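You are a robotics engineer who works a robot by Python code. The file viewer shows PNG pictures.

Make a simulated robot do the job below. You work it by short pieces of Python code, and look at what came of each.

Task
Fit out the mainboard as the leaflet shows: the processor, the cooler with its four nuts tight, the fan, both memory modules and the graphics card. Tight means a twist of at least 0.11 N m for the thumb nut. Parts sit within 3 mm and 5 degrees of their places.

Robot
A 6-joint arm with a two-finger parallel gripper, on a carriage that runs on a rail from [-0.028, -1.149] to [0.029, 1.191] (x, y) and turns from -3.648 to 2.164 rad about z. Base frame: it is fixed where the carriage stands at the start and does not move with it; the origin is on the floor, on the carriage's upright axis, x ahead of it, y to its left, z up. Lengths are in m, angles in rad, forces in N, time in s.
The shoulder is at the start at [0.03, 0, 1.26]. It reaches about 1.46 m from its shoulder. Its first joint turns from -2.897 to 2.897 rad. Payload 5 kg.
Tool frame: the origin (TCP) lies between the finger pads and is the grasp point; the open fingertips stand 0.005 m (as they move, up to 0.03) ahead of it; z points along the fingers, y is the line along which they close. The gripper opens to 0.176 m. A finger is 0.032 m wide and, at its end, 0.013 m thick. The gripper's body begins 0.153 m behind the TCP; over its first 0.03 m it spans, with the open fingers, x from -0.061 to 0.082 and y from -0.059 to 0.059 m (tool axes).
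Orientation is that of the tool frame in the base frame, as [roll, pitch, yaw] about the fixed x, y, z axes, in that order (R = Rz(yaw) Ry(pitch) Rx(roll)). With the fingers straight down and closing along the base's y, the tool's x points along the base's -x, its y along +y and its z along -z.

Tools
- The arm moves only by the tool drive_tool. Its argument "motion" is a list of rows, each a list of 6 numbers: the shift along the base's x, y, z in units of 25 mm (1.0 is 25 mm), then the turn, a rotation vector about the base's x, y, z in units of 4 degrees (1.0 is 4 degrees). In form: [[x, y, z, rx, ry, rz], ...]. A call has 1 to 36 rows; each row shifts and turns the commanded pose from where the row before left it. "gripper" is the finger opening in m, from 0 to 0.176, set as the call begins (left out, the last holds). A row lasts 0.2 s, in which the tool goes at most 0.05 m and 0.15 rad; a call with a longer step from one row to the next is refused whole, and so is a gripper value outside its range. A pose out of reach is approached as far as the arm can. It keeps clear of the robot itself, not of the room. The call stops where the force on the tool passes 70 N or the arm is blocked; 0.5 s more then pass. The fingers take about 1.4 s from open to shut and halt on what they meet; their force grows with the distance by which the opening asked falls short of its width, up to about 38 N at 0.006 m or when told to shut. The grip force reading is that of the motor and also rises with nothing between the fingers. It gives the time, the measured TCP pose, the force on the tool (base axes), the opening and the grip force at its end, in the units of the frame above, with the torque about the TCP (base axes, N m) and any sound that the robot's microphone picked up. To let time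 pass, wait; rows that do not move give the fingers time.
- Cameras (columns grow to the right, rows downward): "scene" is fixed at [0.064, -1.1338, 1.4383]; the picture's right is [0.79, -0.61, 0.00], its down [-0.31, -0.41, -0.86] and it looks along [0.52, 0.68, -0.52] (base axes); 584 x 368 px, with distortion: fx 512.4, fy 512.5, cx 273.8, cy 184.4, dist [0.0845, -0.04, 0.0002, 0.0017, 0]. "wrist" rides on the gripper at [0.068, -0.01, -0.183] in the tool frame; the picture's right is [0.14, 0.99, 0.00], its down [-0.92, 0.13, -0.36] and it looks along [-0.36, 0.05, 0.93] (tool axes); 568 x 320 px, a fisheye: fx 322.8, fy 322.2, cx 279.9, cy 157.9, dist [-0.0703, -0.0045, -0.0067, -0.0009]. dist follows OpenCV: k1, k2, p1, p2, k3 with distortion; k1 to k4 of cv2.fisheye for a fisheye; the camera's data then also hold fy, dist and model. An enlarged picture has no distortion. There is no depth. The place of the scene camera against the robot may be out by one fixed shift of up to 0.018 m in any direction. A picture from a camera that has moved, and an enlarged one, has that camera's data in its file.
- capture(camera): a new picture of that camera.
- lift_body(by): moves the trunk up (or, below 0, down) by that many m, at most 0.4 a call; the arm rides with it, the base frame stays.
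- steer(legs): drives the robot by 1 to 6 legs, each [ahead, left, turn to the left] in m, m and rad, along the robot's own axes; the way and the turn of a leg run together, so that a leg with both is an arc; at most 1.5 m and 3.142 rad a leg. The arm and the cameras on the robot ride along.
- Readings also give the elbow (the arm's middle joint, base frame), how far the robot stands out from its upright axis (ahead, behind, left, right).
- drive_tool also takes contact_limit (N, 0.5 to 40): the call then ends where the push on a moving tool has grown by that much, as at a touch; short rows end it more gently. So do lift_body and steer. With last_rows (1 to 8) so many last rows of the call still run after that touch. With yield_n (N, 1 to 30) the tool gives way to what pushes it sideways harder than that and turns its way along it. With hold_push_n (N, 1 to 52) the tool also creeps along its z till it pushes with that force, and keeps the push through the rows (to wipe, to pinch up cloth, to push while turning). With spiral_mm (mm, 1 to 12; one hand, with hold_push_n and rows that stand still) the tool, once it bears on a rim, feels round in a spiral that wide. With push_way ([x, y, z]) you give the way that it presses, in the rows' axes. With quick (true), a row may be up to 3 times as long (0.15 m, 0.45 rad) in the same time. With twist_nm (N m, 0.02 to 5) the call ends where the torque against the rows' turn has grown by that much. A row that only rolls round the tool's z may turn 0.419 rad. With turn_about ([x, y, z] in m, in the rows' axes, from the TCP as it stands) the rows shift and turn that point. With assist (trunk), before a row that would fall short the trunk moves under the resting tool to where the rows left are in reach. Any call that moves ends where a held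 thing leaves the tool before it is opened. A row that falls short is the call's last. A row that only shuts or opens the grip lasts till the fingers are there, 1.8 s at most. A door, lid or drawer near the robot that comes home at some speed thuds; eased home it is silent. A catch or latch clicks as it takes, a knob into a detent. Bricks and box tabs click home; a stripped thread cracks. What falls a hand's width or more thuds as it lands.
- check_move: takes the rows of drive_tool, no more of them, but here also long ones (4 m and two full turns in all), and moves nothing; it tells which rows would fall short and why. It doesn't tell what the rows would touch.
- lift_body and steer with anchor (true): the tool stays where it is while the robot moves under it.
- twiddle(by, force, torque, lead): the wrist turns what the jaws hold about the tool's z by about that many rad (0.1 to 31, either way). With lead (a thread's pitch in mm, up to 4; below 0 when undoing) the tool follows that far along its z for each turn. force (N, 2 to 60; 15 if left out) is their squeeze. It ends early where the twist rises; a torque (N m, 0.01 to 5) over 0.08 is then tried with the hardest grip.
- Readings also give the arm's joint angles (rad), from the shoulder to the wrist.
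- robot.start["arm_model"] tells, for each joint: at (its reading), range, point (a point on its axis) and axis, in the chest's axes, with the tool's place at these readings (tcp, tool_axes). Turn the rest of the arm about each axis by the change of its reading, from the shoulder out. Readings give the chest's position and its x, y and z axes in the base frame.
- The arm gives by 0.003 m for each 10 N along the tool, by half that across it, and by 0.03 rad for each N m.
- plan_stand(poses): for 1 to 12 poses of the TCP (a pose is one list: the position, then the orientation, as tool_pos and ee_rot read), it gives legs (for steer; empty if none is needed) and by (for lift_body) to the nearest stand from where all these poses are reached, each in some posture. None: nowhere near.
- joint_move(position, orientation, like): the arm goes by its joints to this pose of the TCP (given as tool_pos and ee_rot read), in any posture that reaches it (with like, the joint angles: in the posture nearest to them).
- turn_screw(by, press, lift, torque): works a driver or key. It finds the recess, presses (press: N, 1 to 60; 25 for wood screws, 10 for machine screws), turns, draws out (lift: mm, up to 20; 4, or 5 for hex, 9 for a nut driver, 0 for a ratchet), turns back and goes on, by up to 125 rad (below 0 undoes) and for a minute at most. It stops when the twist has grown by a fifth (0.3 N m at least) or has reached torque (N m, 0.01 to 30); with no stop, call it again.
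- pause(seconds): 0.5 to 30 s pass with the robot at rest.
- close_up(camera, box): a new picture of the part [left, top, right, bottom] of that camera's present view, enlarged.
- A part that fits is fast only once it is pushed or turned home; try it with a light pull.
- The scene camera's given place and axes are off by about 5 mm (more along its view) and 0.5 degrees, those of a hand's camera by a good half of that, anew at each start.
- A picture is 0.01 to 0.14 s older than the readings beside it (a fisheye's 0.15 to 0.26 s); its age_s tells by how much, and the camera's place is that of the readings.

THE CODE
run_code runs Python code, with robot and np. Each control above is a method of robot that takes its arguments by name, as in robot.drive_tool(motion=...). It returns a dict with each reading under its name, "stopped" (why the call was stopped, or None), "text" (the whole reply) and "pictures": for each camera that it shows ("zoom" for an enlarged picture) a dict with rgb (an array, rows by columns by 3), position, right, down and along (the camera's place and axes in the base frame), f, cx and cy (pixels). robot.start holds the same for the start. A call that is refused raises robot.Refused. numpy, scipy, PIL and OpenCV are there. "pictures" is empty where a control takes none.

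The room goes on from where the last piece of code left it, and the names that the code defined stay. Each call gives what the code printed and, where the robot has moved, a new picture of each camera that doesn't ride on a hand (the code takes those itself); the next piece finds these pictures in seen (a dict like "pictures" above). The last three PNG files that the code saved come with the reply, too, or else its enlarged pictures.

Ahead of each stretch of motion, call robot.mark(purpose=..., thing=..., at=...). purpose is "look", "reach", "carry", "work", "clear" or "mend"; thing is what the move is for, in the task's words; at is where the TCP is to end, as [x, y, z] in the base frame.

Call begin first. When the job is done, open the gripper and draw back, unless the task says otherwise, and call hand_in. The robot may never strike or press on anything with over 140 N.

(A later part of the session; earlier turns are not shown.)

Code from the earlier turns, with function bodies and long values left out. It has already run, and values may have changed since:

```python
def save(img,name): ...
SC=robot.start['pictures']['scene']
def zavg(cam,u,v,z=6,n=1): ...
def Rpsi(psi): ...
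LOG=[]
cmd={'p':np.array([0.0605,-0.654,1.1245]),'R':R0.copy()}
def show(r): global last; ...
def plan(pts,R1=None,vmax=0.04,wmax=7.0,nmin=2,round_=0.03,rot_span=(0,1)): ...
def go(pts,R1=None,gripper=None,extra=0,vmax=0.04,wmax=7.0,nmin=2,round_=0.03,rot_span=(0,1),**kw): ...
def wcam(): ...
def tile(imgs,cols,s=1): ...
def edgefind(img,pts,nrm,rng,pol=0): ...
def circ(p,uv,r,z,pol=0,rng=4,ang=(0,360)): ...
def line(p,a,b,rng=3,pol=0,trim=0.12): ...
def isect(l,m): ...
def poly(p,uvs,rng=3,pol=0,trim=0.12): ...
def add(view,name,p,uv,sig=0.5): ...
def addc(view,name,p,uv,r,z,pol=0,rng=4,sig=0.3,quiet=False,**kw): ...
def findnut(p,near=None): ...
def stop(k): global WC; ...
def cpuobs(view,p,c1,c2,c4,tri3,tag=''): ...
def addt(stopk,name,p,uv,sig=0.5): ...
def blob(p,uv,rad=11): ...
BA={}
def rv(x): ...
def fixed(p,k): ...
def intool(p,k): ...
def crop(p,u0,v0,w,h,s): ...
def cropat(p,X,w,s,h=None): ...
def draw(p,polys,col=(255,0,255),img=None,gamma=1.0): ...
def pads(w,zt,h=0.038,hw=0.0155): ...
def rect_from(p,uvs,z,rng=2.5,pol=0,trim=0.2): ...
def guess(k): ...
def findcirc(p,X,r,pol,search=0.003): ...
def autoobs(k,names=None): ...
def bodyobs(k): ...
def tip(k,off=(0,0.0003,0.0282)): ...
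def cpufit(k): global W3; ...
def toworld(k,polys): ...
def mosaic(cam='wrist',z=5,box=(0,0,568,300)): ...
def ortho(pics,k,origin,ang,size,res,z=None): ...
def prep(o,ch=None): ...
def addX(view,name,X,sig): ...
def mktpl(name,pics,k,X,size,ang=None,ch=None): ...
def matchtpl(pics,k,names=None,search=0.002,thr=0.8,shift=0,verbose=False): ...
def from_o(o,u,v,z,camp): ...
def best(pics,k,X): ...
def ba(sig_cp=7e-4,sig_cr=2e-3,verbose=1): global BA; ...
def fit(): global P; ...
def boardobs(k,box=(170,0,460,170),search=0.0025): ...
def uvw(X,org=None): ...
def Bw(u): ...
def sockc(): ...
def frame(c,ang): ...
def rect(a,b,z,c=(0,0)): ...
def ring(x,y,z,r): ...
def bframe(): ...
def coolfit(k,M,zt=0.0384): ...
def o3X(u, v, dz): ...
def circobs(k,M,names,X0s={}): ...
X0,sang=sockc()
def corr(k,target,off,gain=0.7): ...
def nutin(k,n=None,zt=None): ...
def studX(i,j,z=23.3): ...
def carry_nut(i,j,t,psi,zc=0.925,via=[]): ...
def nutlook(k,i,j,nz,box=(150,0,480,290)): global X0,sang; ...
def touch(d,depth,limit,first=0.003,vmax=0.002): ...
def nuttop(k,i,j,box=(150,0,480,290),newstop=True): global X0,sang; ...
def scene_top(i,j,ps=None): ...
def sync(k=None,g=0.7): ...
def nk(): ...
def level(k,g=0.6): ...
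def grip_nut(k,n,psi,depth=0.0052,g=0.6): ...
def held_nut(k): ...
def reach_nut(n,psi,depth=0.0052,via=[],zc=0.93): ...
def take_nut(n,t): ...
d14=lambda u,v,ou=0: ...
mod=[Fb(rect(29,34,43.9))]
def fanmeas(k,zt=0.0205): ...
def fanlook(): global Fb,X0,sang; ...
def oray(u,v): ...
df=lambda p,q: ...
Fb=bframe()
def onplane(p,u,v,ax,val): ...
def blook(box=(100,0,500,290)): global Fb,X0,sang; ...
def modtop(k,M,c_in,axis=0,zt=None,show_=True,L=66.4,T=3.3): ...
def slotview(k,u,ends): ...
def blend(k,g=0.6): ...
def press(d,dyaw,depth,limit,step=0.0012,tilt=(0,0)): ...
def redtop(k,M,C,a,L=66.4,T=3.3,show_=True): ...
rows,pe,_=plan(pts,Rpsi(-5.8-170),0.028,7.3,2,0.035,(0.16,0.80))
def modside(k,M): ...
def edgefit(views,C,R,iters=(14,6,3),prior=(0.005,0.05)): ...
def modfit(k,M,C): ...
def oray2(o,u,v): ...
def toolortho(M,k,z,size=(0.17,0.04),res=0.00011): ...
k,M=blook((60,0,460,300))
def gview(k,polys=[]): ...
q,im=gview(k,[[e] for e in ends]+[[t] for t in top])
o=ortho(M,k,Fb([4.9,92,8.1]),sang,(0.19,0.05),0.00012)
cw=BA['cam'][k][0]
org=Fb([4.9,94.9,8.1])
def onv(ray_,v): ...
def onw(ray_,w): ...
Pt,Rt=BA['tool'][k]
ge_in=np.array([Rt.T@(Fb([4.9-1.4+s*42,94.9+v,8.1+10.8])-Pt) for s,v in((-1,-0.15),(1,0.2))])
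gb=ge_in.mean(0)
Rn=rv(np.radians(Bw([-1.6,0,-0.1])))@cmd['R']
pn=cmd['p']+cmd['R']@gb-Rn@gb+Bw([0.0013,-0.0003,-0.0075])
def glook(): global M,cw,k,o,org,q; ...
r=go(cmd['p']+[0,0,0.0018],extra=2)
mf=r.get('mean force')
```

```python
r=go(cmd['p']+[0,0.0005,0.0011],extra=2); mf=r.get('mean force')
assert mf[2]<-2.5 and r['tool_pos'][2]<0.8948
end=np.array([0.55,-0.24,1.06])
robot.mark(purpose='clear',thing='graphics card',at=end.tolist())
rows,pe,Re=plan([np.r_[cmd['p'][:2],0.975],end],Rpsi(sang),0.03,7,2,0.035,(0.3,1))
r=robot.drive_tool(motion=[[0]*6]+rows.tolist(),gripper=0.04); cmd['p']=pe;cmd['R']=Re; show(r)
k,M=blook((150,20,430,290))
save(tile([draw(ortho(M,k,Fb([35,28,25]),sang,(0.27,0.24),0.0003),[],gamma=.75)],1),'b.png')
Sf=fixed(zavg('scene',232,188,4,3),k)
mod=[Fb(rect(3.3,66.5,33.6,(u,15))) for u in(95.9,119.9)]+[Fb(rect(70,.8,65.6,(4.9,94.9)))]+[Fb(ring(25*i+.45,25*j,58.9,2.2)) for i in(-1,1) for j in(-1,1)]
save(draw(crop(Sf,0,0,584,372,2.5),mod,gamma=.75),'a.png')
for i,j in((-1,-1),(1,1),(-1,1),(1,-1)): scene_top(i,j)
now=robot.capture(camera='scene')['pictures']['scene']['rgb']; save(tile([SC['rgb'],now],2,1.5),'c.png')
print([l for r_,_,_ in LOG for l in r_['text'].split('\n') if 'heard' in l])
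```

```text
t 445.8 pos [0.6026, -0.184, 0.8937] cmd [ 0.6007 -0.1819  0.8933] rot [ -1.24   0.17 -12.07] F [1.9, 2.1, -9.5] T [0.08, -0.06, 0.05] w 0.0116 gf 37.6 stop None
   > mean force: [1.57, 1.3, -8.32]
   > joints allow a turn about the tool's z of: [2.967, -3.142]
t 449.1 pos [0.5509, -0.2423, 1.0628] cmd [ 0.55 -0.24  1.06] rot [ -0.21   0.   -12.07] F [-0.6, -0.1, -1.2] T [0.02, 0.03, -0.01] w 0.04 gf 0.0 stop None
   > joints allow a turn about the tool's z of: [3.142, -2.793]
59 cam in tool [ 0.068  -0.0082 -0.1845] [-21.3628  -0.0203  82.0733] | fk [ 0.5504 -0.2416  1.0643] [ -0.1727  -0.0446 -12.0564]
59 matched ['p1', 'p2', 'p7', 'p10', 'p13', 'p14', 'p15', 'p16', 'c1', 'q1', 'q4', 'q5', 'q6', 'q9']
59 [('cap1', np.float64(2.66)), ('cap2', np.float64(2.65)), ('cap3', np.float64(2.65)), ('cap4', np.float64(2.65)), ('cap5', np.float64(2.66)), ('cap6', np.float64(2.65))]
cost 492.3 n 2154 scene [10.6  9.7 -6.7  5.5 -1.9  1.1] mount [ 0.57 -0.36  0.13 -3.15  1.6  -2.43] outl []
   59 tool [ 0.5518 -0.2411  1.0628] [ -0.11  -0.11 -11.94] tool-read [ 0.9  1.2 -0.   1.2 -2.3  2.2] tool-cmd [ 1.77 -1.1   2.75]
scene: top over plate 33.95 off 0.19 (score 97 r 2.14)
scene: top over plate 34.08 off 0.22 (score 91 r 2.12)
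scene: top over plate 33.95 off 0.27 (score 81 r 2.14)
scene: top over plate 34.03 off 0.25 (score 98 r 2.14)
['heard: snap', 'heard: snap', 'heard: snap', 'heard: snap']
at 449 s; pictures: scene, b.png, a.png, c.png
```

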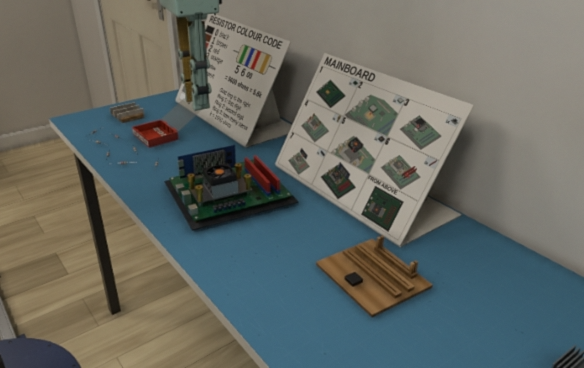

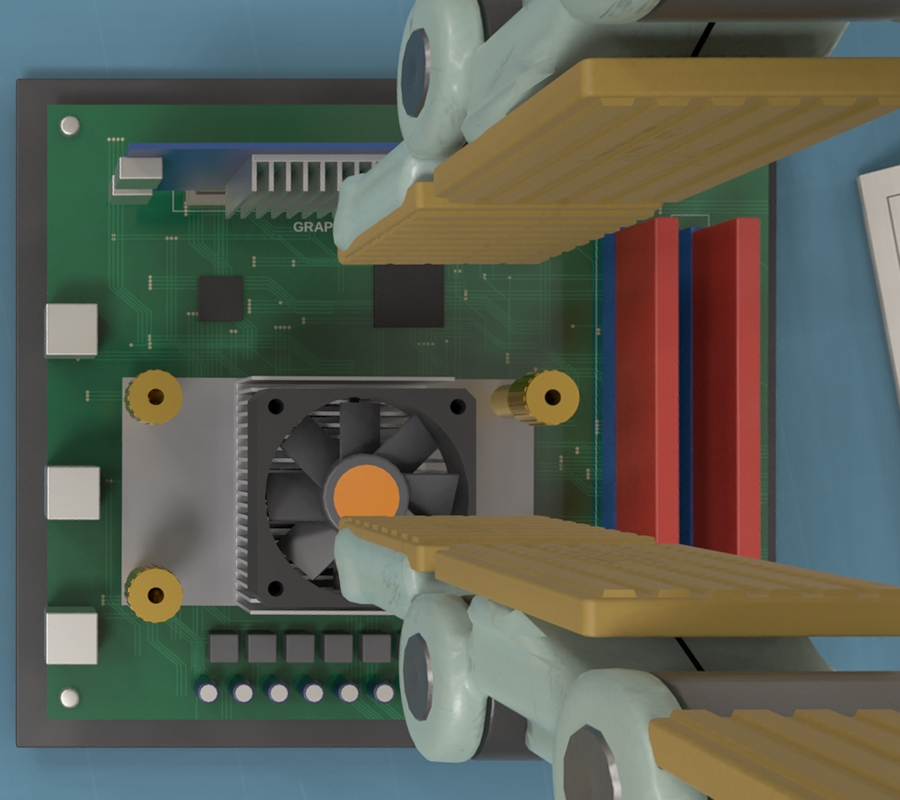

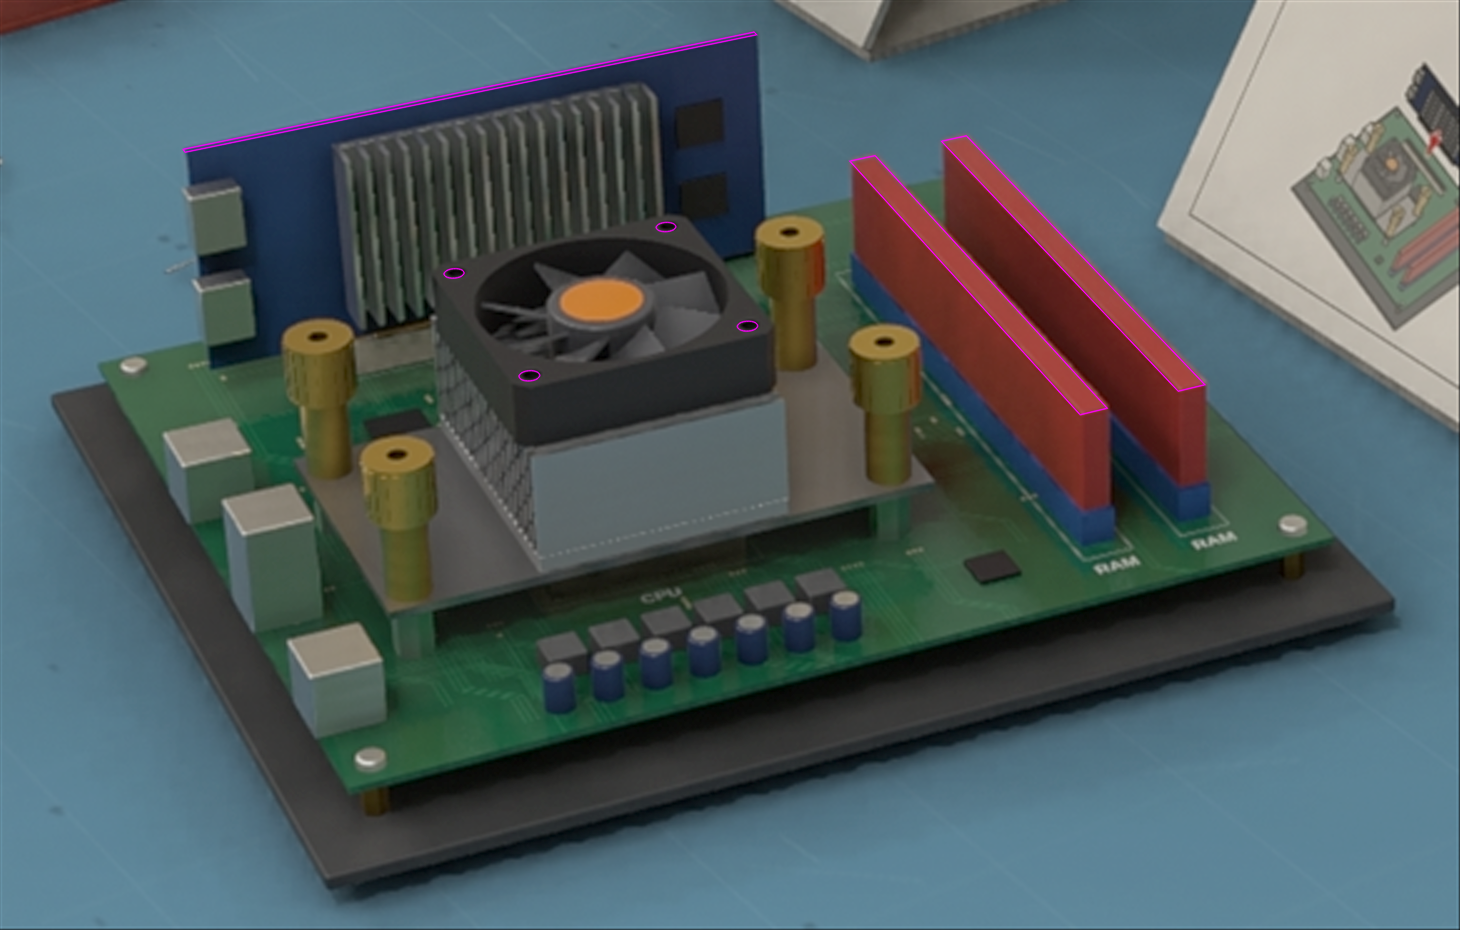

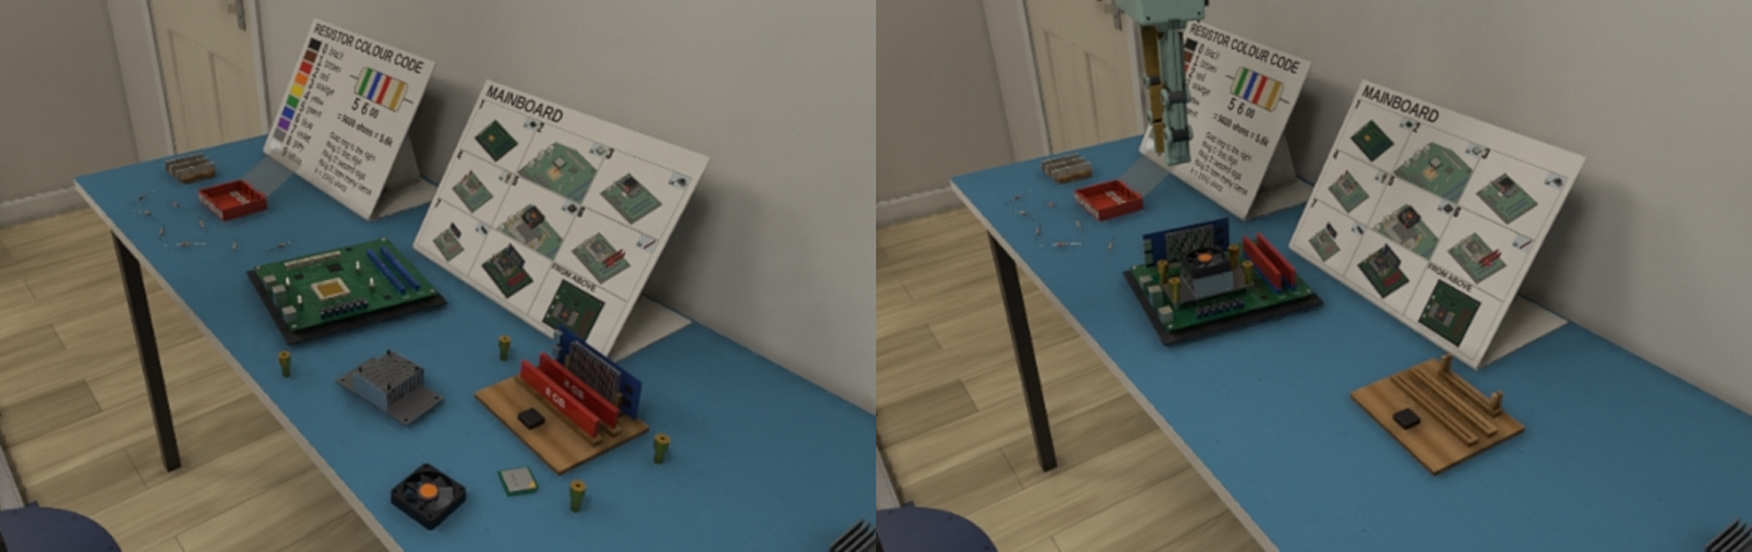

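Request:
hand_in()

```text
Handed in.
```

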